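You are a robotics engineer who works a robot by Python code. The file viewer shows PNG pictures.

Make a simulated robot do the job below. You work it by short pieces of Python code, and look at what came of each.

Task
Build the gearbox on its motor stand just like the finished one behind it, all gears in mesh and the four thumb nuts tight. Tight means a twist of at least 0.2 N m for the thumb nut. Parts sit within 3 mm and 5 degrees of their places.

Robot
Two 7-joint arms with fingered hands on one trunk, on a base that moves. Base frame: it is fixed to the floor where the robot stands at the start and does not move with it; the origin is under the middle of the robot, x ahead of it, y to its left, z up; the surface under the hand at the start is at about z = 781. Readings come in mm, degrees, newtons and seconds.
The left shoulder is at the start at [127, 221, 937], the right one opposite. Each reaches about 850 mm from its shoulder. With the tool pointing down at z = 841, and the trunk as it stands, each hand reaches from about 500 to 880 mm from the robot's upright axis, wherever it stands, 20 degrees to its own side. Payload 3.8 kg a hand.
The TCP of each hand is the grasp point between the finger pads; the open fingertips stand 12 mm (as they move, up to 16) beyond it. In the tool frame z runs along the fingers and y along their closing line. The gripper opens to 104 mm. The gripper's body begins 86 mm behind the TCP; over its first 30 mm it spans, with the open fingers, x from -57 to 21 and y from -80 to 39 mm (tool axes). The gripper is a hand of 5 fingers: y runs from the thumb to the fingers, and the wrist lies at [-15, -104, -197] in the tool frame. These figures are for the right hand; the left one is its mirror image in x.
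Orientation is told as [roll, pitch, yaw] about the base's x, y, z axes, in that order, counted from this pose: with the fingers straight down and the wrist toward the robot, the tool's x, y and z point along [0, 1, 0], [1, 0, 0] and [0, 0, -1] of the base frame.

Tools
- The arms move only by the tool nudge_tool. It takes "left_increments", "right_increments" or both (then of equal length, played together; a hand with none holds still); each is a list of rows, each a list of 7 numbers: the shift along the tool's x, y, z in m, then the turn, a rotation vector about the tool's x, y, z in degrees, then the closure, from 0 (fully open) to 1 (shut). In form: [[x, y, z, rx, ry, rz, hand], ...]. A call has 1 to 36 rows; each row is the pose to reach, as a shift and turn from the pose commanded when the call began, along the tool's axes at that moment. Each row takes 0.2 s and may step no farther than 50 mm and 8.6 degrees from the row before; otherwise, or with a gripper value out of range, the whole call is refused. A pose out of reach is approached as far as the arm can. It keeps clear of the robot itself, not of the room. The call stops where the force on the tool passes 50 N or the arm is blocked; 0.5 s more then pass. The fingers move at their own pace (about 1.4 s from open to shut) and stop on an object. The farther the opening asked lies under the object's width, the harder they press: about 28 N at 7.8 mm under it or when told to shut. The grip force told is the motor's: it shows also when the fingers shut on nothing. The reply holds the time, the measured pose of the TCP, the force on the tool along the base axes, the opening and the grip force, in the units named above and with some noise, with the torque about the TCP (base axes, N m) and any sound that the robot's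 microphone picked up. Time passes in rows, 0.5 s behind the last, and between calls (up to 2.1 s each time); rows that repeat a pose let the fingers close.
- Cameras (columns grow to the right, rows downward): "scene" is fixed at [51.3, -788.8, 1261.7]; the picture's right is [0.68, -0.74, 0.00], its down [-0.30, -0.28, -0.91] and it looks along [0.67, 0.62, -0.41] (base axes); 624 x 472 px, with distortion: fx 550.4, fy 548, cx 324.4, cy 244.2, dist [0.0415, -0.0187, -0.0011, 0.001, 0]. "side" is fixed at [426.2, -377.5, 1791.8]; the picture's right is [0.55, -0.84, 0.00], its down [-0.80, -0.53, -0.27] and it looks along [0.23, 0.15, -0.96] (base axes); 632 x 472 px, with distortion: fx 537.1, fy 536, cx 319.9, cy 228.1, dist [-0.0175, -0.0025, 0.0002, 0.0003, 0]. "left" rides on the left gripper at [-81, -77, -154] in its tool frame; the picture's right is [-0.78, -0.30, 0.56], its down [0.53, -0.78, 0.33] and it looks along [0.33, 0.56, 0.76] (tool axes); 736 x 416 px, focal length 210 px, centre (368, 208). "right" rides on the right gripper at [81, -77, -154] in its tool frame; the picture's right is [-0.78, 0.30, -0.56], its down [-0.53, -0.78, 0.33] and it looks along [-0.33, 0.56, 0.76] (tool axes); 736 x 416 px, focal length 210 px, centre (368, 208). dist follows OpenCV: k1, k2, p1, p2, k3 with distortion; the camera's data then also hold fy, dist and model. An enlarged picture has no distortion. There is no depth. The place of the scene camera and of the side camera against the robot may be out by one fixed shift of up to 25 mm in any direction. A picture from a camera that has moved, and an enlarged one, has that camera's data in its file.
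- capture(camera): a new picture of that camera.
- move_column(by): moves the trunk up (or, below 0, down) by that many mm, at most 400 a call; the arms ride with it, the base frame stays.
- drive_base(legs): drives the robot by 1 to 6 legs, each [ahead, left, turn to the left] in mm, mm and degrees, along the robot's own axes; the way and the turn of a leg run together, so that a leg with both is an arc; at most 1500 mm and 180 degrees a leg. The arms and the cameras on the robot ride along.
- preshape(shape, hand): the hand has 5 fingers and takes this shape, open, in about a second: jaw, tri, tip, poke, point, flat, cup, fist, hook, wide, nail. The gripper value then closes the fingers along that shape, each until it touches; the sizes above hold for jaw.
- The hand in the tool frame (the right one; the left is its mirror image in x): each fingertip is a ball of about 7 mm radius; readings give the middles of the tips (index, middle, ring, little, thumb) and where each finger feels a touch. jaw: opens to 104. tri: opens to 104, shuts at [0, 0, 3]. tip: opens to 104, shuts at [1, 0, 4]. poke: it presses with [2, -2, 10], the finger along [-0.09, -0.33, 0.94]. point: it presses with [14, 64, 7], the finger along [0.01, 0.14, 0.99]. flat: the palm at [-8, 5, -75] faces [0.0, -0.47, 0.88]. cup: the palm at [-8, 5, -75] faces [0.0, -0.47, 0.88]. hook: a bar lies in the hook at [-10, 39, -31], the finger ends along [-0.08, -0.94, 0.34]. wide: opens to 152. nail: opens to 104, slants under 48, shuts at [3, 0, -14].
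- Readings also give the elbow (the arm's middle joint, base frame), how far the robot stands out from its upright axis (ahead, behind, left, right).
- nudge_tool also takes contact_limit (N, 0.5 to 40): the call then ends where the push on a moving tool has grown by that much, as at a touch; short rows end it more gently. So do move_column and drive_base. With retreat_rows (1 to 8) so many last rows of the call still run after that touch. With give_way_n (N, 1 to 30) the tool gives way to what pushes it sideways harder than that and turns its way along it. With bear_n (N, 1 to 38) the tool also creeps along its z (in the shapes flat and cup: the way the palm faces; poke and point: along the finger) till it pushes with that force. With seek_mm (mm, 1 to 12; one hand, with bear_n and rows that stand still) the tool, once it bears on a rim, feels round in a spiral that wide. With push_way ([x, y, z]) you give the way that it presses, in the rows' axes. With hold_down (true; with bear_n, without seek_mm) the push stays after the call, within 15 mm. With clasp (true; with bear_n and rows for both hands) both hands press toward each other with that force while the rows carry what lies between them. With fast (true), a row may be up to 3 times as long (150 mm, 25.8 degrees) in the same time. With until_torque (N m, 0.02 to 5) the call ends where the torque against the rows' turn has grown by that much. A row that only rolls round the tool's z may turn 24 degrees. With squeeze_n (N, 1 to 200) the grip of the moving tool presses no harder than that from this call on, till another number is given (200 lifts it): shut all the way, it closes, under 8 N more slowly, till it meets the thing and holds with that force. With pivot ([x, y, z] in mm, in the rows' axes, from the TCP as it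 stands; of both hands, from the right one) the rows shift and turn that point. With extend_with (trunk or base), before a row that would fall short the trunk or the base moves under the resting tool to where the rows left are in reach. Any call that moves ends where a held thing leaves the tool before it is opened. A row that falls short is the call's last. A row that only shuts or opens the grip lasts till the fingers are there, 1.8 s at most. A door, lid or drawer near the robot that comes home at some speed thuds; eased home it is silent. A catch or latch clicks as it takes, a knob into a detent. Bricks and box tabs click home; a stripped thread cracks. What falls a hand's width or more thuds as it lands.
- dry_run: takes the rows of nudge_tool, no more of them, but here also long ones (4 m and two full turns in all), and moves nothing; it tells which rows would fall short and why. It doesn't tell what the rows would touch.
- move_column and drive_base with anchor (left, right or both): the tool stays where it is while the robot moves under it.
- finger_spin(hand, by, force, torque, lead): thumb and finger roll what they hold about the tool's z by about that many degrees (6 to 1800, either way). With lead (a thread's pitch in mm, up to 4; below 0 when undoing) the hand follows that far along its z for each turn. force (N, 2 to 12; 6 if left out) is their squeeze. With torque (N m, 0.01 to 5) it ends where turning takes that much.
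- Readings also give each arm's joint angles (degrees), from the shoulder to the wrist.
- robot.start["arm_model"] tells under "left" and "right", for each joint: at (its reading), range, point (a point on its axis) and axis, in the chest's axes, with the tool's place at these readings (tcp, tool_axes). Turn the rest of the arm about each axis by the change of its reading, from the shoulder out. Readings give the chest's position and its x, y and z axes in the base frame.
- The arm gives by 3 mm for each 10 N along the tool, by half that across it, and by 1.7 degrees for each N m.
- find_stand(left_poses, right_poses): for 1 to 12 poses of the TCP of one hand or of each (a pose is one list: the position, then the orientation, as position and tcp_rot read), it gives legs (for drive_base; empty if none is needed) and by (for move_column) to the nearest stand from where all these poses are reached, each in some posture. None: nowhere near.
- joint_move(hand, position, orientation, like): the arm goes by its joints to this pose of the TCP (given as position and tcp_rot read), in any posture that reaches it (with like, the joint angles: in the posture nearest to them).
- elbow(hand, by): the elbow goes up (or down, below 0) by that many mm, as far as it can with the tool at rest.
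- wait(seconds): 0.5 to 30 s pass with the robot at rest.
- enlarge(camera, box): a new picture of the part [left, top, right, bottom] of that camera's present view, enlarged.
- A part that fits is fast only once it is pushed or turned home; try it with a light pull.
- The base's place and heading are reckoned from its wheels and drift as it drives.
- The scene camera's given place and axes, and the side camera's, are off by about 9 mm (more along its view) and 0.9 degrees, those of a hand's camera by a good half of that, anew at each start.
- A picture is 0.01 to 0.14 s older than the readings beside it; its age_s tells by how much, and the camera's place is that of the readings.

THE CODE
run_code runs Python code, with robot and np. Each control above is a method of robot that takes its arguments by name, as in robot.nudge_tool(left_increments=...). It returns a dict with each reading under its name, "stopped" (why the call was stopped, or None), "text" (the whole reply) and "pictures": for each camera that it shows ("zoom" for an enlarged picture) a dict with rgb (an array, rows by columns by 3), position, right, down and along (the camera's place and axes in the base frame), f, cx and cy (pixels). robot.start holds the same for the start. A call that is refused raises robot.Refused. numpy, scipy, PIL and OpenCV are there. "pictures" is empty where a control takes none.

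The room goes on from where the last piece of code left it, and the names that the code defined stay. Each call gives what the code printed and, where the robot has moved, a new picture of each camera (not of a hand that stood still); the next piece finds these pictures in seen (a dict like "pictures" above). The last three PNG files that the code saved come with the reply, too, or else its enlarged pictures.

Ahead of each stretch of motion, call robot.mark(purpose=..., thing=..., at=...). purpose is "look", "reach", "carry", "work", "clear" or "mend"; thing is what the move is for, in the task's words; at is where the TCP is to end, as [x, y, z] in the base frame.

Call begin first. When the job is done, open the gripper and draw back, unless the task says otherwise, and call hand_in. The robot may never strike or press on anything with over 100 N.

Request:
begin()

```text
The code runs in /workdir/runs/start0.
clock: 0.0
left_position: [597.6, 10.1, 1110.7]
left_tcp_rot: [0.0, 0.0, 0.0]
left_force: [0.1, 0.3, -0.7]
left_moment: [0.0, 0.04, -0.03]
left_gripper_width: 103.6
left_gripper_force: 0.1
left_shape: jaw
left_fingertips: [[-6.1, 58.1, 2.8], [10.5, 58.8, 4.0], [28.9, 60.0, -1.1], [43.1, 56.5, -19.5], [0.5, -58.6, 2.5]]
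left_joint angles: [138.4, 6.1, -52.1, 64.4, 59.9, -115.2, 46.9]
left_elbow: [389.5, 229.4, 1071.5]
right_position: [366.0, -340.0, 1064.2]
right_tcp_rot: [0.0, 0.0, 0.1]
right_force: [0.9, -1.1, -0.7]
right_moment: [-0.03, -0.01, -0.01]
right_gripper_width: 103.7
right_gripper_force: 0.1
right_shape: jaw
right_fingertips: [[6.1, 58.3, 3.2], [-10.9, 59.5, 4.0], [-28.1, 58.4, 0.6], [-42.7, 57.1, -19.5], [-0.1, -58.7, 2.2]]
right_joint angles: [74.3, 123.5, 2.5, 116.7, 126.7, -89.3, 23.4]
right_elbow: [22.3, -460.3, 1063.5]
trunk travel left (down, up): [-50.0, 406.0]
robot x, y, heading: [4.0, -0.9, 0.4]
stands out: [673.0, 316.0, 308.0, 542.0]
chest position: [91.1, -0.1, 952.1]
chest axes: [[0.9097, 0.0, -0.4153], [0.0, 1.0, 0.0001], [0.4153, -0.0001, 0.9097]]
at 0 s; pictures: scene, right, left, side
```

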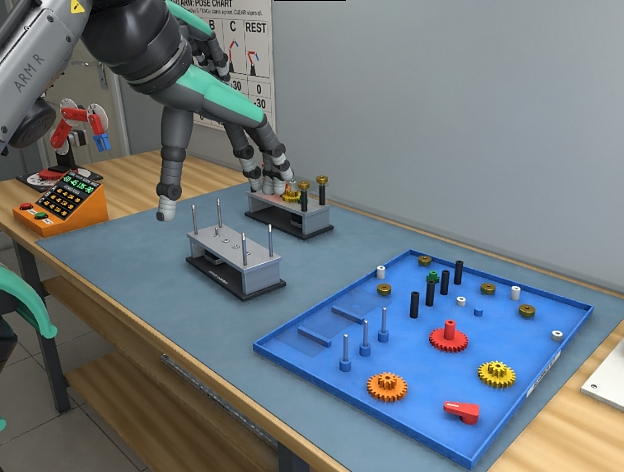

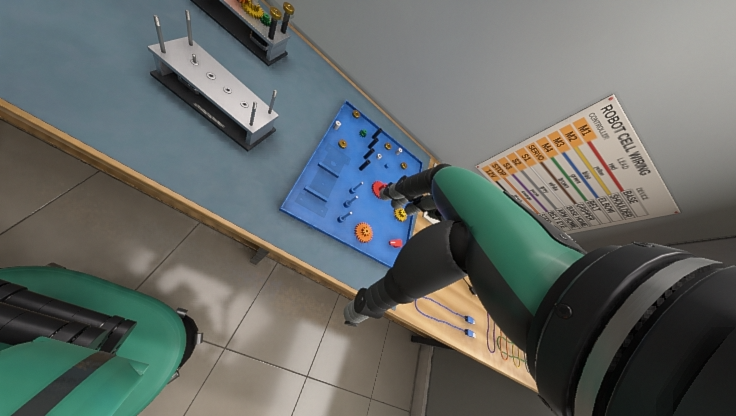

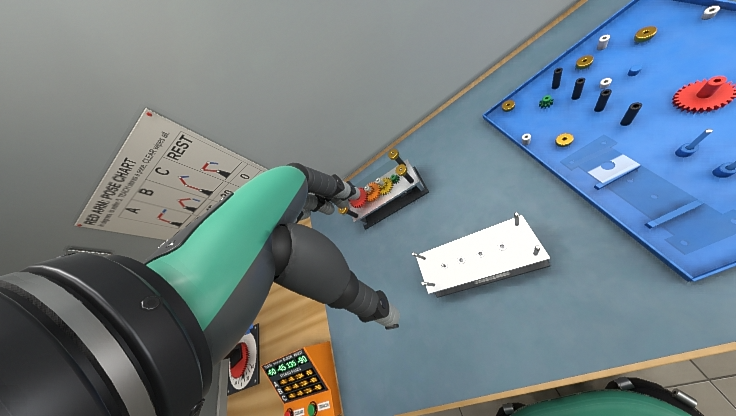

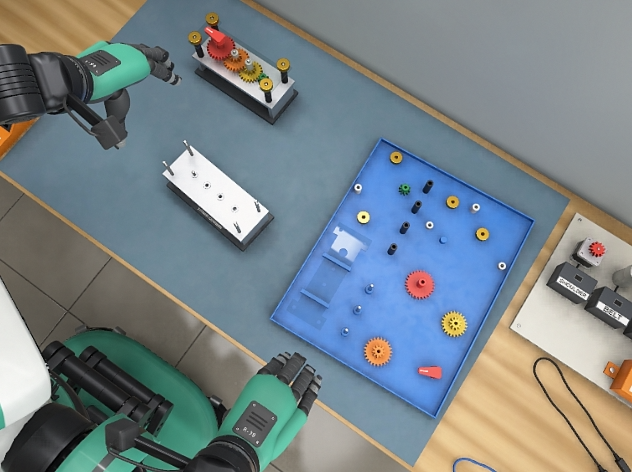

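```python
import numpy as np, cv2, json, os
from PIL import Image
print(robot.start.keys())
print(robot.start['arm_model'])
for k,v in robot.start['pictures'].items():
    print(k,{a:(b if a!='rgb' else b.shape) for a,b in v.items()})
r=robot.enlarge(camera='side',box=[180,0,310,130]); Image.fromarray(r['pictures']['zoom']['rgb']).save('z1.png'); print(r['text']); print({a:(b if a!='rgb' else b.shape) for a,b in r['pictures']['zoom'].items()})
r=robot.enlarge(camera='scene',box=[235,160,345,250]); Image.fromarray(r['pictures']['zoom']['rgb']).save('z2.png')
r=robot.enlarge(camera='left',box=[325,140,445,240]); Image.fromarray(r['pictures']['zoom']['rgb']).save('z3.png')
```

```text
dict_keys(['stopped', 'text', 'clock', 'left_position', 'left_tcp_rot', 'left_force', 'left_moment', 'left_gripper_width', 'left_gripper_force', 'left_shape', 'left_fingertips', 'left_joint angles', 'left_elbow', 'right_position', 'right_tcp_rot', 'right_force', 'right_moment', 'right_gripper_width', 'right_gripper_force', 'right_shape', 'right_fingertips', 'right_joint angles', 'right_elbow', 'trunk travel left (down, up)', 'robot x, y, heading', 'stands out', 'chest position', 'chest axes', 'pictures', 'arm_model'])
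{'left': {'at': [138.4, 6.14, -52.06, 64.39, 59.9, -115.17, 46.91], 'range': [[-66.0, 170.0], [-23.0, 147.0], [-147.0, 147.0], [2.0, 144.0], [-164.0, 164.0], [-115.0, 115.0], [-172.0, 172.0]], 'point': [[39.6, 152.2, 0.1], [39.6, 221.2, 0.1], [97.4, 230.6, 65.3], [220.3, 229.2, 231.3], [234.8, 172.7, 323.4], [217.2, 25.3, 489.9], [265.5, 25.3, 463.6]], 'axis': [[0.0, -1.0, 0.0001], [-0.7481, 0.0001, 0.6636], [-0.6598, -0.1069, -0.7438], [0.6336, -0.6114, -0.4742], [0.0791, 0.6609, -0.7463], [-0.3481, -0.6832, -0.6419], [-0.8791, 0.0, 0.4766]], 'slides': [False, False, False, False, False, False, False], 'tcp': [394.1, 10.3, 353.8], 'tool_axes': [[0.0, 1.0, -0.0001], [0.9097, 0.0, 0.4152], [0.4152, -0.0001, -0.9097]]}, 'right': {'at': [74.34, 123.52, 2.55, 116.68, 126.66, -89.34, 23.36], 'range': [[-66.0, 170.0], [-23.0, 147.0], [-147.0, 147.0], [2.0, 144.0], [-164.0, 164.0], [-115.0, 115.0], [-172.0, 172.0]], 'point': [[39.6, -152.0, 0.2], [39.6, -221.0, 0.2], [-7.0, -294.0, 13.2], [-108.8, -463.7, 72.4], [-72.8, -443.8, 173.4], [27.0, -355.5, 352.2], [75.4, -355.5, 326.0]], 'axis': [[0.0, -1.0, 0.0001], [-0.2695, -0.0001, -0.963], [-0.5319, -0.8336, 0.1489], [-0.814, 0.5518, 0.1817], [0.4476, 0.3963, 0.8017], [0.1888, -0.9181, 0.3484], [0.8792, 0.0, -0.4765]], 'slides': [False, False, False, False, False, False, False], 'tcp': [204.0, -340.5, 216.1], 'tool_axes': [[0.0001, 1.0, 0.0002], [0.9096, -0.0002, 0.4154], [0.4154, 0.0001, -0.9096]]}}
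scene {'position': array([  51.3, -788.8, 1261.7]), 'right': array([ 0.6763, -0.7367,  0.    ]), 'down': array([-0.3026, -0.2777, -0.9118]), 'along': array([ 0.6717,  0.6166, -0.4107]), 'f': 550.4, 'cx': 324.4, 'cy': 244.2, 'fy': 548.0, 'dist': array([ 0.0415, -0.0187, -0.0011,  0.001 ,  0.    ]), 'model': 'radial', 'age_s': 0.083, 'rgb': (472, 624, 3)}
right {'position': array([ 289. , -260.4, 1218.6]), 'right': array([ 0.2973, -0.7762,  0.556 ]), 'down': array([-0.7769, -0.5352, -0.3317]), 'along': array([ 0.5551, -0.3333, -0.7622]), 'f': 210.2, 'cx': 368.0, 'cy': 208.0, 'age_s': 0.071, 'rgb': (416, 736, 3)}
left {'position': array([ 520. ,  -71.7, 1264.8]), 'right': array([-0.2965, -0.7752, -0.5578]), 'down': array([-0.7766,  0.5356, -0.3316]), 'along': array([ 0.5559,  0.3349, -0.7608]), 'f': 210.2, 'cx': 368.0, 'cy': 208.0, 'age_s': 0.091, 'rgb': (416, 736, 3)}
side {'position': array([ 426.2, -377.5, 1791.8]), 'right': array([ 0.5487, -0.836 ,  0.    ]), 'down': array([-0.8042, -0.5279, -0.2733]), 'along': array([ 0.2285,  0.15  , -0.9619]), 'f': 537.1, 'cx': 319.9, 'cy': 228.1, 'fy': 536.0, 'dist': array([-0.0175, -0.0025,  0.0002,  0.0003,  0.    ]), 'model': 'radial', 'age_s': 0.071, 'rgb': (472, 632, 3)}
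3.60 times; it has an f, cx and cy of its own
{'position': array([ 426.2, -377.5, 1791.8]), 'right': array([ 0.5487, -0.836 ,  0.    ]), 'down': array([-0.8042, -0.5279, -0.2733]), 'along': array([ 0.2285,  0.15  , -0.9619]), 'f': 1931.4, 'cx': 586.6, 'cy': 826.0, 'age_s': 0.071, 'rgb': (472, 632, 3)}
at 0 s; pictures: z1.png, z2.png, z3.png
```

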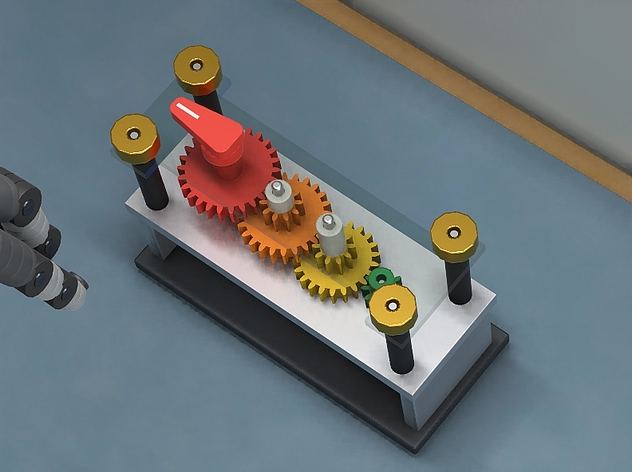

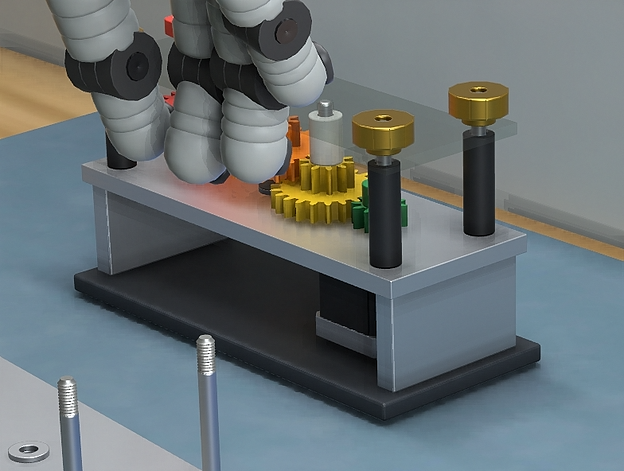

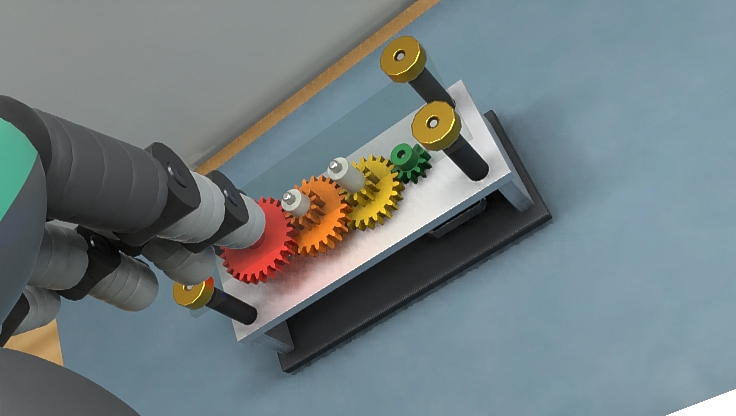

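```python
Z={}
def zoom(cam,box,name):
    r=robot.enlarge(camera=cam,box=box); p=r['pictures']['zoom']; Z[name]=p
    Image.fromarray(p['rgb']).save(name+'.png'); print(name,r['text'],p['f'],p['cx'],p['cy']); return p
zoom('side',[155,130,285,260],'side_stand')
zoom('scene',[180,190,300,305],'scene_stand')
zoom('left',[405,200,560,305],'left_stand')
```

```text
side_stand 3.62 times; it has an f, cx and cy of its own 1943.9 678.3 356.5
scene_stand 4.08 times; it has an f, cx and cy of its own 2247.7 656.0 221.9
left_stand 3.96 times; it has an f, cx and cy of its own 832.9 -85.6 31.7
at 0 s; pictures: side_stand.png, scene_stand.png, left_stand.png
```

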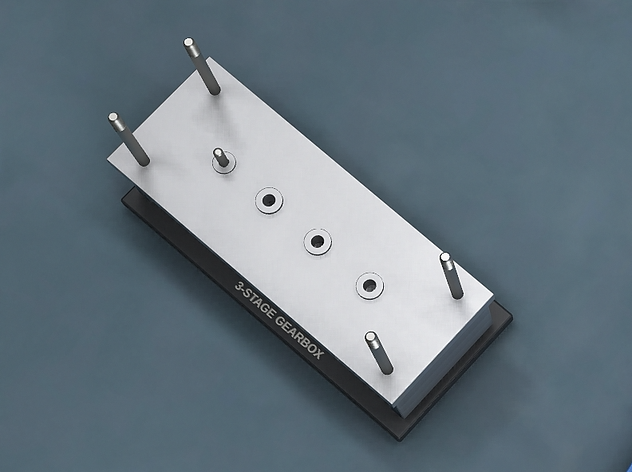

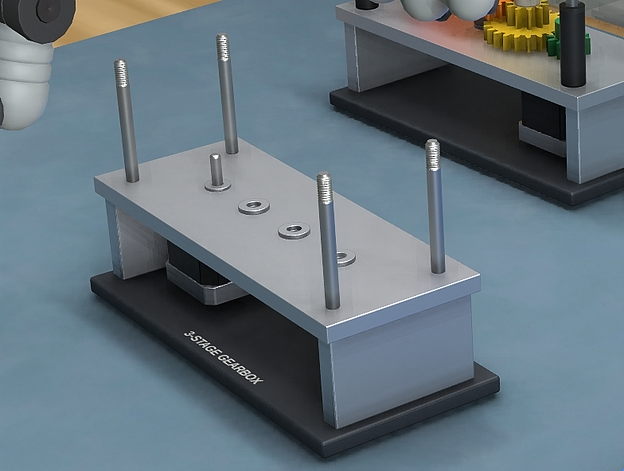

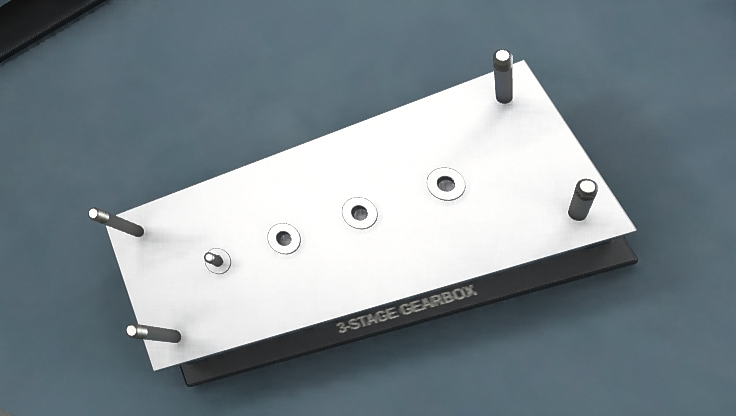

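```python
zoom('side',[345,140,520,275],'side_tray1')
zoom('side',[275,215,410,350],'side_tray2')
zoom('side',[350,260,490,390],'side_tray3')
```

```text
side_tray1 3.48 times; it has an f, cx and cy of its own 1870.5 -77.3 308.2
side_tray2 3.49 times; it has an f, cx and cy of its own 1873.9 236.9 45.6
side_tray3 3.61 times; it has an f, cx and cy of its own 1941.4 -46.8 -115.8
at 0 s; pictures: side_tray1.png, side_tray2.png, side_tray3.png
```

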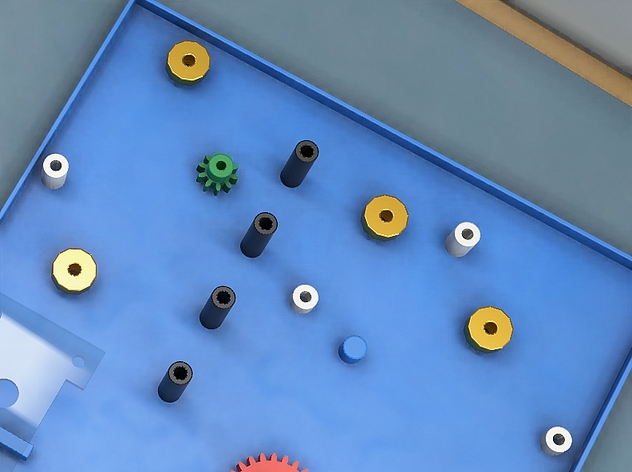

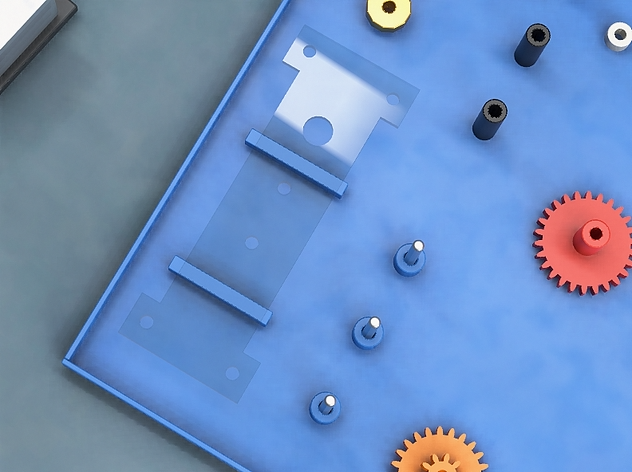

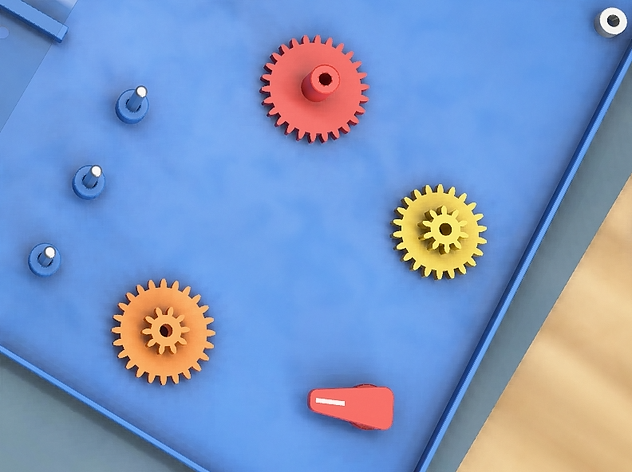

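```python
zoom('scene',[365,245,495,345],'scene_tray1')
zoom('scene',[270,285,410,390],'scene_tray2')
zoom('scene',[355,310,530,440],'scene_tray3')
```

```text
scene_tray1 4.70 times; it has an f, cx and cy of its own 2586.3 -182.2 -3.9
scene_tray2 4.46 times; it has an f, cx and cy of its own 2455.7 242.5 -181.9
scene_tray3 3.59 times; it has an f, cx and cy of its own 1975.5 -109.1 -234.0
at 0 s; pictures: scene_tray1.png, scene_tray2.png, scene_tray3.png
```

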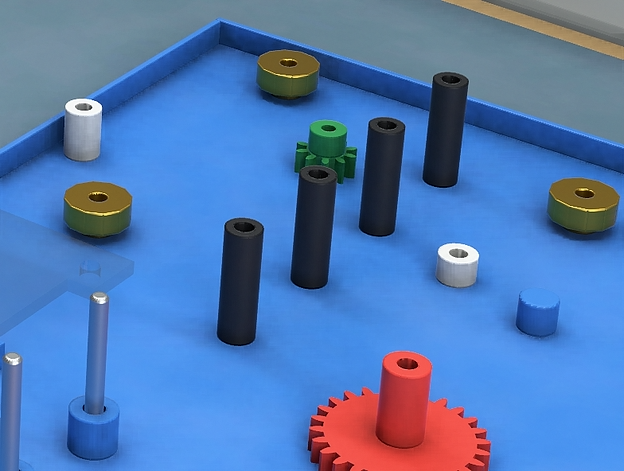

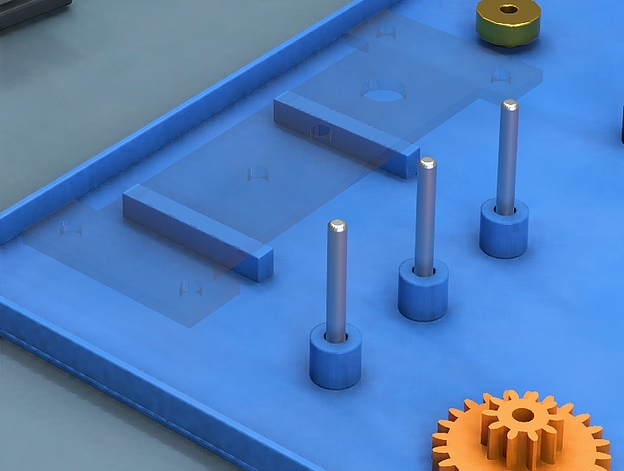

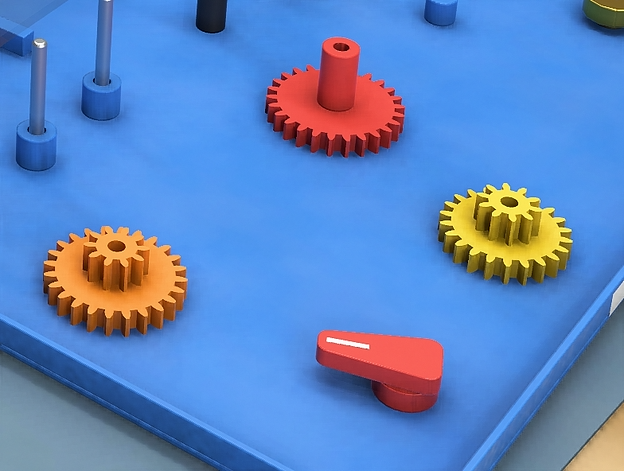

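```python
zoom('scene',[262,172,322,217],'m1')
zoom('side',[195,20,275,90],'m2')
zoom('right',[215,0,305,65],'m3')
```

```text
m1 10.39 times; it has an f, cx and cy of its own 5721.1 648.7 753.6
m2 6.67 times; it has an f, cx and cy of its own 3583.4 884.1 1396.9
m3 6.40 times; it has an f, cx and cy of its own 1345.5 1059.2 1331.2
at 0 s; pictures: m1.png, m2.png, m3.png
```

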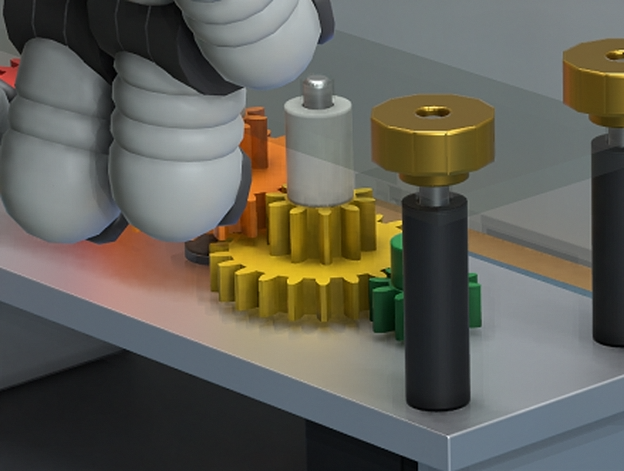

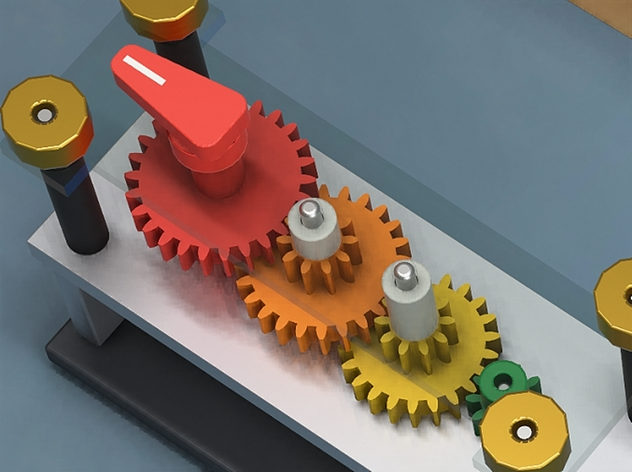

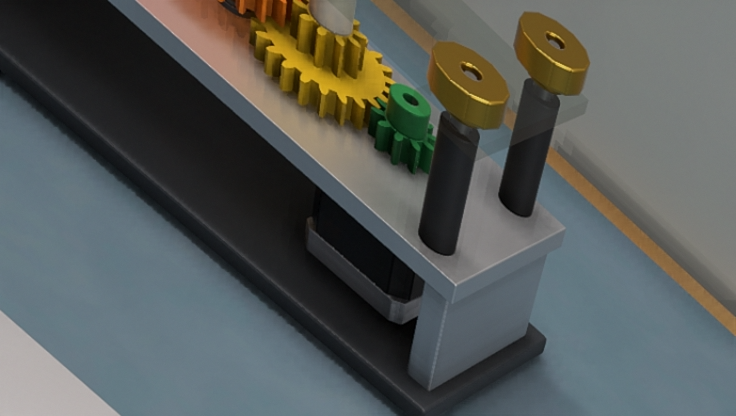

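```python
zoom('right',[140,5,290,155],'right_stand')
zoom('right',[325,100,425,185],'right_tray1')
zoom('right',[285,160,415,255],'right_tray2')
```

```text
right_stand 2.77 times; it has an f, cx and cy of its own 583.1 792.3 563.0
right_tray1 4.89 times; it has an f, cx and cy of its own 1028.9 333.7 528.6
right_tray2 4.38 times; it has an f, cx and cy of its own 920.6 446.8 210.2
at 0 s; pictures: right_stand.png, right_tray1.png, right_tray2.png
```

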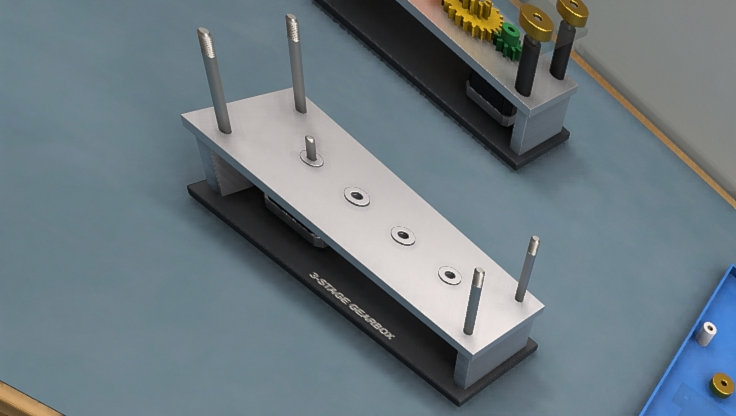

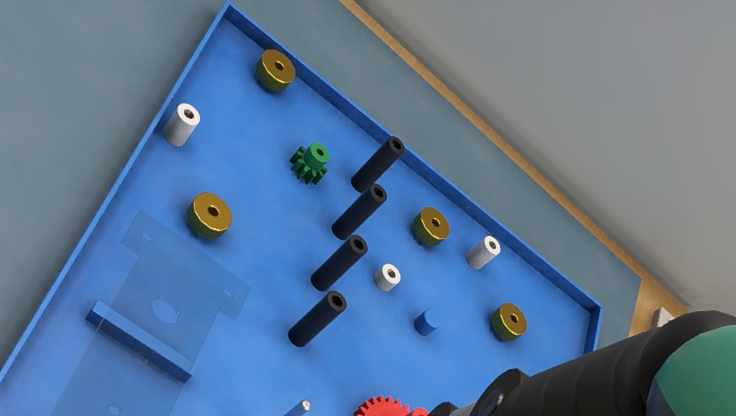

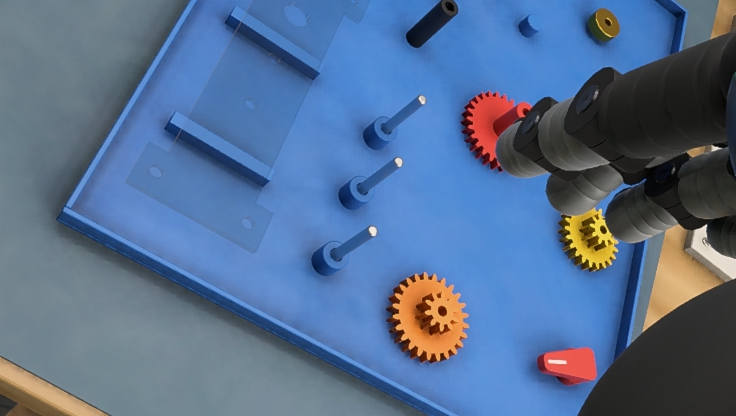

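```python
zoom('left',[490,20,680,155],'left_tray1')
zoom('left',[560,110,736,270],'left_tray2')
zoom('left',[425,240,485,285],'left_motor')
```

```text
left_tray1 3.08 times; it has an f, cx and cy of its own 647.8 -300.7 579.3
left_tray2 2.60 times; it has an f, cx and cy of its own 546.6 -220.8 254.8
left_motor 9.25 times; it has an f, cx and cy of its own 1943.5 -436.3 -295.8
at 0 s; pictures: left_tray1.png, left_tray2.png, left_motor.png
```

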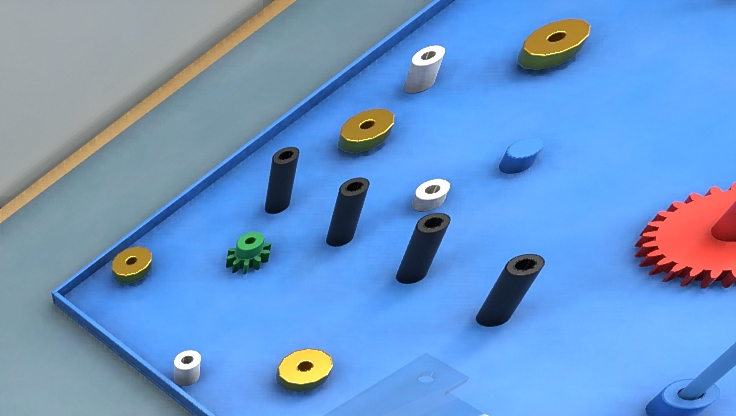

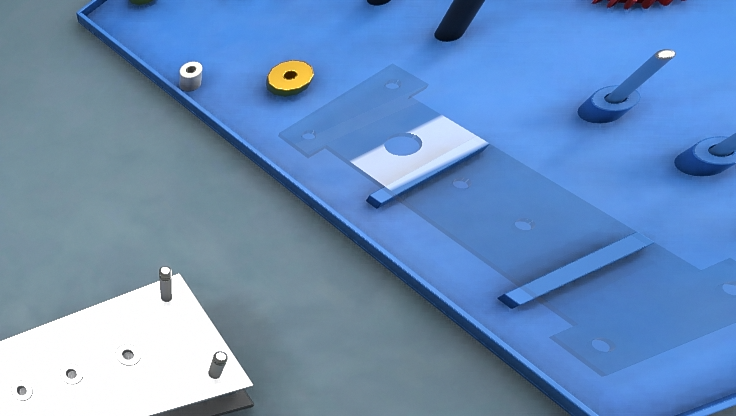

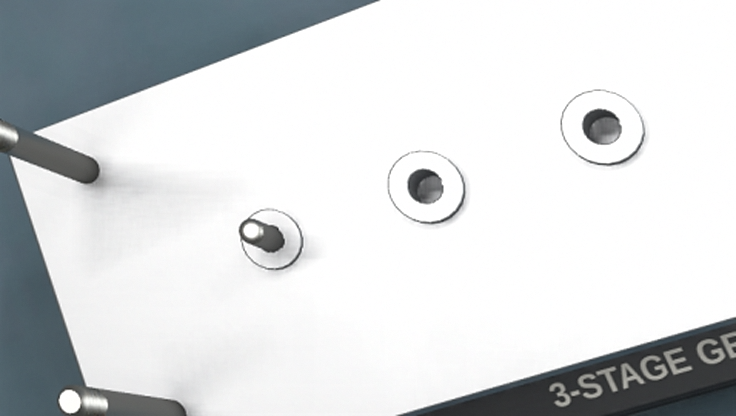

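```python
from scipy.spatial.transform import Rotation as Rot
from scipy.optimize import least_squares
np.set_printoptions(precision=2,suppress=True,linewidth=160)
CAL={c:np.zeros(6) for c in ['scene','side','left','right']}
def Rcam(p):
    R=np.array([p['right'],p['down'],p['along']],float).T
    U,_,Vt=np.linalg.svd(R); return U@Vt
def campose(p,cam,cal=None):
    c=(CAL[cam] if cal is None else cal); R=Rcam(p)
    return np.array(p['position'],float)+R@c[:3], R@Rot.from_rotvec(np.radians(c[3:6])).as_matrix()
def proj(p,cam,X,cal=None):
    C,R=campose(p,cam,cal); x=(np.atleast_2d(X)-C)@R
    a=x[:,0]/x[:,2]; b=x[:,1]/x[:,2]
    if 'dist' in p:
        k1,k2,p1,p2,k3=p['dist']; r2=a*a+b*b; s=1+k1*r2+k2*r2**2+k3*r2**3
        a,b=a*s+2*p1*a*b+p2*(r2+2*a*a), b*s+p1*(r2+2*b*b)+2*p2*a*b
    o=np.stack([p['f']*a+p['cx'],p.get('fy',p['f'])*b+p['cy']],1)
    return o[0] if np.ndim(X)==1 else o
def ray(p,cam,u,v):
    C,R=campose(p,cam)
    if 'dist' in p:
        K=np.array([[p['f'],0,p['cx']],[0,p['fy'],p['cy']],[0,0,1]])
        a,b=cv2.undistortPoints(np.array([[[u,v]]],float),K,np.array(p['dist']))[0,0]
    else: a,b=(u-p['cx'])/p['f'],(v-p['cy'])/p['f']
    d=R@np.array([a,b,1.]); return C,d/np.linalg.norm(d)
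def onz(p,cam,u,v,z):
    C,d=ray(p,cam,u,v); return C+d*(z-C[2])/d[2]
def tri(rs):
    A=np.zeros((3,3));b=np.zeros(3)
    for C,d in rs:
        M=np.eye(3)-np.outer(d,d);A+=M;b+=M@C
    X=np.linalg.solve(A,b); return X,[round(float(np.linalg.norm(np.cross(X-C,d))),2) for C,d in rs]
picks={
'side_stand':dict(tA=(188,42),tB=(113,117),tC=(445,257),tD=(371,336),mt=(218,151),h1=(269,200),h2=(317,241),h3=(370,285),cA=(210,57),cB=(107,158),cC=(495,295),cD=(393,404)),
'scene_stand':dict(tA=(222,35),tB=(121,61),tC=(432,141),tD=(324,174),mt=(216,155),h1=(254,205),h2=(294,230),h3=(341,256),cA=(242,138),cB=(94,177),cC=(481,274),cD=(327,328)),
'left_stand':dict(tA=(95,213),tB=(131,331),tC=(502,56),tD=(588,186),mt=(209,257),h1=(284,238),h2=(360,212),h3=(446,183),cB=(154,370),cC=(524,60),cD=(636,230)),
'right_stand':dict(tA=(290,16),tB=(203,30),tC=(536,238),tD=(480,270),mt=(310,138),h1=(357,196),h2=(403,235),h3=(450,274),cB=(181,115),cC=(545,305),cD=(472,355)),
'side_tray1':dict(n1=(189,60),n2=(74,269),n3=(386,216),n4=(490,328),w1=(55,165),w2=(305,297),w3=(467,234),w4=(558,439),g=(221,165),p1=(307,151),p2=(266,223),p3=(224,297),p4=(180,373),peg=(353,347)),
'scene_tray1':dict(n1=(289,63),n2=(98,197),n3=(584,193),w1=(83,106),w2=(458,253),g=(328,128),p1=(450,79),p2=(386,125),p3=(318,174),p4=(244,227),peg=(538,298),red=(407,362),a1=(99,296),a2=(12,357)),
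'right_tray1':dict(n1=(279,66),n2=(213,212),n3=(435,223),n4=(513,319),w1=(188,114),w2=(391,274),w3=(492,245),g=(319,153),p1=(396,145),p2=(378,193),p3=(358,245),p4=(337,301)),
'left_tray1':dict(n1=(132,261),n2=(305,366),n3=(367,124),n4=(556,37),w1=(187,360),w2=(433,189),w3=(428,55),g=(251,241),p1=(286,155),p2=(355,186),p3=(435,222),p4=(526,264)),
'side_tray2':dict(a1=(418,245),a2=(375,322),a3=(330,401),red=(596,234),p4=(494,110),p3=(538,34)),
'side_tray3':dict(a1=(141,92),a2=(96,171),a3=(49,250),red=(325,79),yel=(446,229),ora=(166,330)),
'scene_tray2':dict(a1=(510,103),a2=(428,161),a3=(337,224),ora=(523,415)),
'scene_tray3':dict(a3=(39,42),red=(341,47),yel=(510,202),ora=(117,246)),
'right_tray2':dict(a1=(422,100),a2=(398,162),a3=(372,231),ora=(443,311)),
'left_tray2':dict(a1=(666,54)),
}
OBS=[(n,n.split('_')[0],k,np.array(v,float),1.0) for n,d in picks.items() for k,v in d.items()]
def bundle(OBS,extra=None,verbose=True):
    names=sorted({o[2] for o in OBS}); 
    names=[k for k in names if len({(o[1],tuple(Z[o[0]]['position'])) for o in OBS if o[2]==k})>=2]
    O=[o for o in OBS if o[2] in names]
    X0=np.array([tri([ray(Z[o[0]],o[1],*o[3]) for o in O if o[2]==k])[0] for k in names])
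    cams=['scene','side','left','right']
    def un(x): return {c:x[6*i:6*i+6] for i,c in enumerate(cams)},x[24:27],dict(zip(names,x[27:].reshape(-1,3)))
    grp={}
    for o in O: grp.setdefault((o[0],o[1]),[]).append(o)
    def res(x):
        cal,sh,P=un(x); r=[]
        for (n,c),os_ in grp.items():
            r.append(((proj(Z[n],c,np.array([P[o[2]] for o in os_]),cal[c])-np.array([o[3] for o in os_]))/np.array([o[4] for o in os_])[:,None]).ravel())
        for c in cams:
            if c in('scene','side'):
                r.append((cal[c][:3]-Rcam(robot.start['pictures'][c]).T@sh)/np.array([4,4,8])); r.append(cal[c][3:]/0.55)
            else: r.append(cal[c][:3]/np.array([2.5,2.5,4.5])); r.append(cal[c][3:]/0.33)
        r.append(sh/14)
        if extra: r.append(np.array(extra(P,cal)))
        return np.concatenate(r)
    x0=np.concatenate([CAL[c] for c in cams]+[np.zeros(3),X0.ravel()])
    s=least_squares(res,x0,loss='soft_l1',f_scale=2)
    cal,sh,P=un(s.x)
    if verbose:
        for c in cams: print(c,cal[c])
        print('shift',sh)
        for (n,c),os_ in grp.items():
            e=proj(Z[n],c,np.array([P[o[2]] for o in os_]),cal[c])-np.array([o[3] for o in os_]); print(n,'rms %.2f'%np.sqrt((e**2).mean()),[(o[2],np.round(ee,1).tolist()) for o,ee in zip(os_,e) if np.abs(ee).max()>2])
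    return cal,P,s
def flat(P,cal):
    r=[]
    for g in (['tA','tB','tC','tD'],['h1','h2','h3'],['cA','cB','cC','cD'],['n1','n2','n3','n4'],['p1','p2','p3','p4'],['a1','a2','a3']):
        z=np.array([P[k][2] for k in g]); r+=list((z-z.mean())/0.15)
    return r
cal,P,s=bundle(OBS,flat)
CAL.update(cal)
for k in P: print(k,P[k])
```

```text
scene [-0.1   5.14  3.92 -0.14 -0.28 -0.04]
side [ 1.78  1.5   3.67 -0.35  0.83 -0.22]
left [ 0.78 -2.52 -0.46 -0.41  0.27  0.09]
right [-2.23  0.22 -4.43  0.29 -0.24  0.13]
shift [ 0.37 -0.72 -5.01]
side_stand rms 0.62 []
scene_stand rms 0.62 []
left_stand rms 0.42 []
right_stand rms 0.50 []
side_tray1 rms 0.33 []
scene_tray1 rms 0.26 []
right_tray1 rms 0.27 []
left_tray1 rms 0.33 []
side_tray2 rms 0.58 []
side_tray3 rms 0.49 []
scene_tray2 rms 0.67 []
scene_tray3 rms 30.69 [('a3', [-71.3, 49.5])]
right_tray2 rms 0.63 []
left_tray2 rms 0.42 []
a1 [ 617.18 -382.    840.44]
a2 [ 571.81 -384.28  840.45]
a3 [ 526.84 -386.18  840.46]
cA [655.38  46.92 842.53]
cB [579.65  57.64 842.53]
cC [ 629.84 -150.82  842.56]
cD [ 554.3  -141.01  842.49]
g [ 824.59 -335.29  803.73]
h1 [607.05 -26.44 844.8 ]
h2 [602.69 -60.32 844.78]
h3 [598.57 -96.35 844.8 ]
mt [611.31   5.56 858.8 ]
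n1 [ 871.59 -287.16  798.69]
n2 [ 729.55 -298.55  798.69]
n3 [ 852.45 -427.39  798.7 ]
n4 [ 827.48 -507.11  798.68]
ora [ 529.71 -455.32  804.45]
p1 [ 848.04 -371.32  828.09]
p2 [ 799.57 -373.67  828.08]
p3 [ 751.21 -376.04  828.09]
p4 [ 702.82 -378.13  828.08]
peg [ 777.05 -450.01  796.81]
red [ 677.57 -456.58  820.26]
tA [640.63  34.19 902.34]
tB [588.91  40.9  902.29]
tC [ 619.4  -135.19  902.34]
tD [ 567.5  -128.89  902.32]
w1 [ 772.78 -258.09  805.9 ]
w2 [ 787.53 -413.4   795.66]
w3 [ 864.96 -469.76  805.88]
yel [ 649.42 -547.11  804.5 ]
at 0 s; pictures: none, as the robot has not moved
```

```python
OBS=[o for o in OBS if not(o[0]=='scene_tray3' and o[2]=='a3')]
cal,P,s=bundle(OBS,flat,verbose=False); CAL.update(cal)
CUR={k:v for k,v in robot.start['pictures'].items()}
def zat(cam,X,name=None,mag=6,full=None):
    p=full or CUR[cam]; u,v=proj(p,cam,np.array(X,float)); H,W=p['rgb'].shape[:2]
    w,h=W/mag/2,H/mag/2
    u=min(max(u,w),W-w); v=min(max(v,h),H-h)
    r=robot.enlarge(camera=cam,box=[int(round(u-w)),int(round(v-h)),int(round(u+w)),int(round(v+h))]); q=r['pictures']['zoom']; q['cam']=cam
    if name: Z[name]=q
    return q
def ortho(q,cam,X,half=30,k=8,hz=None):
    # picture resampled on the vertical plane through X facing the camera; k px per mm
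    C,R=campose(q,cam); d=np.array(X,float)-C; d[2]=0; d/=np.linalg.norm(d); e=np.array([d[1],-d[0],0])
    hz=hz or half
    a=(np.arange(2*half*k)+.5)/k-half; b=hz-(np.arange(2*hz*k)+.5)/k
    A,B=np.meshgrid(a,b); W=np.array(X)+A[...,None]*e+B[...,None]*np.array([0,0,1.])
    uv=proj(q,cam,W.reshape(-1,3)).reshape(A.shape+(2,)).astype(np.float32)
    im=cv2.remap(q['rgb'],uv[...,0],uv[...,1],cv2.INTER_CUBIC)
    return im
def ticks(im,X,half,hz,k):
    im=im.copy()
    for z in range(int(np.ceil(X[2]-hz)),int(X[2]+hz)):
        y=int(round((hz-(z-X[2]))*k-.5)); L=14 if z%5==0 else 6
        cv2.line(im,(0,y),(L,y),(255,255,0),1)
        if z%10==0: cv2.putText(im,str(z),(16,y+4),0,0.4,(255,255,0),1)
    for a in range(-half,half):
        x=int(round((a+half)*k-.5)); L=14 if a%5==0 else 6
        cv2.line(im,(x,im.shape[0]-1),(x,im.shape[0]-1-L),(255,255,0) if a else (255,0,0),1)
    return im
def save(im,n): Image.fromarray(im).save(n+'.png')
def oview(cam,X,half=20,hz=35,k=8):
    q=zat(cam,X); return ticks(ortho(q,cam,X,half,k,hz),X,half,hz,k)
save(np.hstack([oview('scene',[*P[k][:2],812],h) for k,h in [('a3',14),('p4',14),('w1',14),('w2',14),('n2',16)]]),'o1')
save(np.hstack([oview('scene',[*P[k][:2],800],h,30) for k,h in [('g',18),('yel',30),('ora',30)]]),'o2')
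save(np.hstack([oview('scene',[*P['red'][:2],800],32,30),oview('scene',[560,-555,800],45,30)]),'o3')
```

```text
at 0 s; pictures: o1.png, o2.png, o3.png
```

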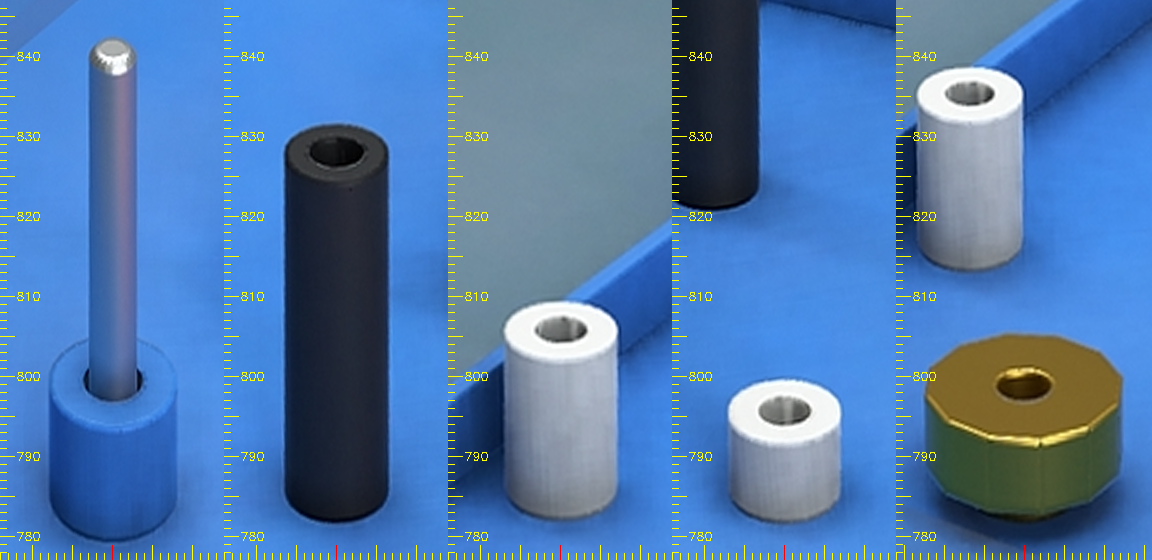

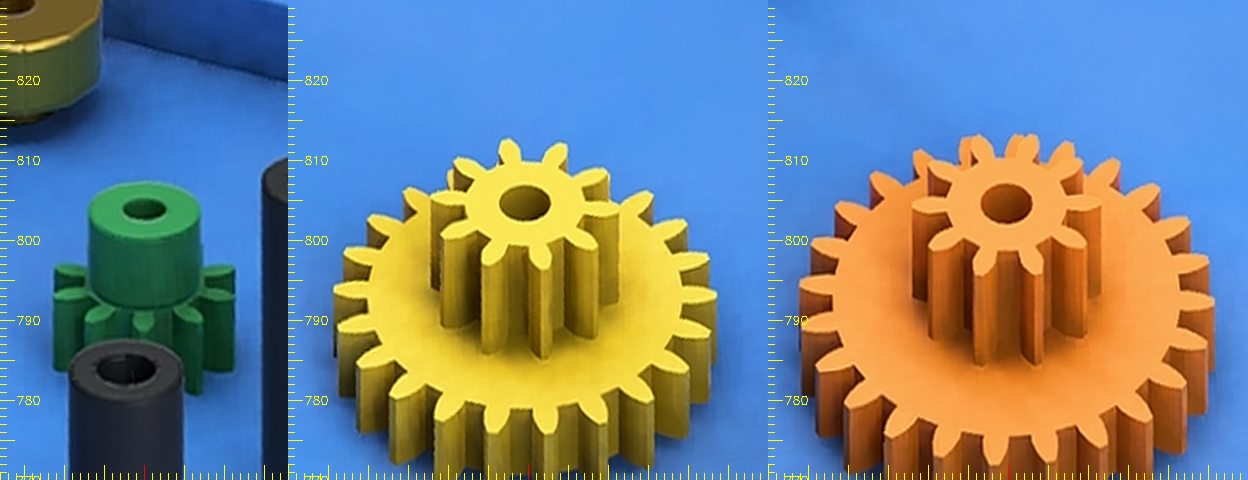

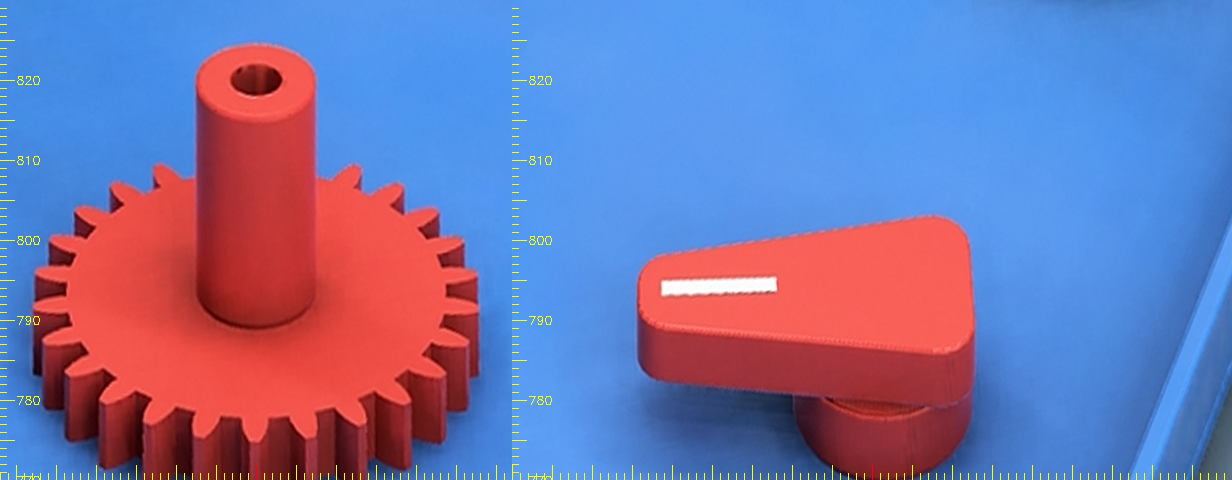

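```python
w4=onz(Z['side_tray1'],'side',558,439,795.7); print('w4',w4)
def topview(q,cam,X,half=30,k=8,hy=None):
    # picture resampled on the level plane through X: up = +x, left = +y
    hy=hy or half
    a=hy-(np.arange(int(2*hy*k))+.5)/k; b=half-(np.arange(int(2*half*k))+.5)/k
    A,B=np.meshgrid(a,b); W=np.array(X,float)+A[...,None]*np.array([0,1.,0])+B[...,None]*np.array([1.,0,0])
    uv=proj(q,cam,W.reshape(-1,3)).reshape(A.shape+(2,)).astype(np.float32)
    return cv2.remap(q['rgb'],uv[...,0],uv[...,1],cv2.INTER_CUBIC)
def tgrid(im,X,half,k,hy=None,step=10):
    hy=hy or half; im=im.copy()
    for x in range(int(np.ceil(X[0]-half)),int(X[0]+half)+1):
        r=int(round((half-(x-X[0]))*k-.5)); L=12 if x%5==0 else 5
        if k>=4 or x%5==0: cv2.line(im,(0,r),(L,r),(255,255,0),1)
        if x%step==0: cv2.putText(im,str(x),(14,r+4),0,0.38,(255,255,0),1)
    for y in range(int(np.ceil(X[1]-hy)),int(X[1]+hy)+1):
        c=int(round((hy-(y-X[1]))*k-.5)); L=12 if y%5==0 else 5
        if k>=4 or y%5==0: cv2.line(im,(c,0),(c,L),(255,255,0),1)
        if y%step==0: cv2.putText(im,str(y),(c-14,24),0,0.38,(255,255,0),1)
    return im
for nm,pk in dict(cv1=[('side_tray2',309,51),('scene_tray2',386,30),('left_tray2',309,135),('right_tray1',148,236)],
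                  cv2=[('side_tray2',393,99),('scene_tray2',501,73),('left_tray2',393,85),('right_tray1',229,292)],
                  cv3=[('side_tray2',146,322),('scene_tray2',70,224),('left_tray2',601,346),('right_tray2',155,172)],
                  cv4=[('side_tray2',232,373),('scene_tray2',191,285),('right_tray2',247,223)],
                  big=[('side_tray2',318,130),('scene_tray2',383,88),('left_tray2',403,144),('right_tray2',296,14)],
                  s2=[('side_tray2',284,188),('scene_tray2',320,129),('left_tray2',461,184)],
                  s1=[('side_tray2',251,243),('scene_tray2',258,170),('left_tray2',523,225),('right_tray2',252,104)],
                  pw1=[('side_tray3',316,401),('scene_tray3',327,340),('right_tray2',548,361)],
                  pw2=[('side_tray3',345,404),('scene_tray3',369,347),('right_tray2',567,363)]).items():
    X,e=tri([ray(Z[n],n.split('_')[0],u,v) for n,u,v in pk]); P[nm]=X; print(nm,X,e)
P['w4']=w4
poses=[[527,-386,835,0,0,0],[865,-470,800,0,0,0],[*w4[:2],792,0,0,0],[872,-287,795,0,0,0],[555,-565,800,0,0,0],[580,-300,800,0,0,90],[589,41,910,0,0,0],[641,34,910,0,0,0],[567,-129,910,0,0,0],[607,-26,855,0,0,0],[649,-547,800,0,0,0]]
r=robot.find_stand(right_poses=poses); print(r['text'] if isinstance(r,dict) else r)
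r=robot.find_stand(right_poses=poses[:5]+poses[6:]); print(r['text'] if isinstance(r,dict) else r)
for p_ in poses:
    r=robot.find_stand(right_poses=[p_]); print(np.round(p_),r['text'] if isinstance(r,dict) else r)
```

```text
w4 [ 793.7  -568.54  795.7 ]
cv1 [ 683.16 -275.87  799.82] [0.15, 0.13, 0.18, 0.41]
cv2 [ 685.46 -328.08  800.42] [0.38, 0.47, 0.55, 0.13]
cv3 [ 511.73 -283.48  800.04] [0.51, 0.71, 0.72, 0.65]
cv4 [ 514.28 -336.07  800.34] [0.21, 0.3, 0.39]
big [ 648.19 -303.51  800.71] [0.31, 0.25, 0.06, 0.41]
s2 [ 611.74 -305.09  800.49] [0.63, 0.4, 0.58]
s1 [ 577.5  -306.95  800.37] [0.58, 0.53, 0.96, 0.71]
pw1 [ 541.93 -535.06  800.61] [0.49, 0.2, 0.63]
pw2 [ 547.99 -547.84  801.29] [0.1, 0.38, 0.29]
legs: [[0.0, -150.0, 0.0], [0.0, 0.0, 30.0]]
by: 0.0
legs: [[0.0, -150.0, 0.0], [0.0, 0.0, 30.0]]
by: 0.0
[ 527 -386  835    0    0    0] legs: []
by: 0.0
[ 865 -470  800    0    0    0] legs: [[150.0, -150.0, 0.0]]
by: 0.0
[ 794. -569.  792.    0.    0.    0.] legs: [[150.0, -150.0, 0.0]]
by: 0.0
[ 872 -287  795    0    0    0] legs: [[150.0, -75.0, 0.0]]
by: 0.0
[ 555 -565  800    0    0    0] legs: []
by: 0.0
[ 580 -300  800    0    0   90] legs: [[75.0, 0.0, 0.0]]
by: 0.0
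[589  41 910   0   0   0] legs: []
by: 100.0
[641  34 910   0   0   0] legs: [[0.0, 75.0, 0.0]]
by: 0.0
[ 567 -129  910    0    0    0] legs: []
by: 0.0
[607 -26 855   0   0   0] legs: []
by: 0.0
[ 649 -547  800    0    0    0] legs: [[75.0, 0.0, 0.0]]
by: 0.0
at 0 s; pictures: scene, side
```

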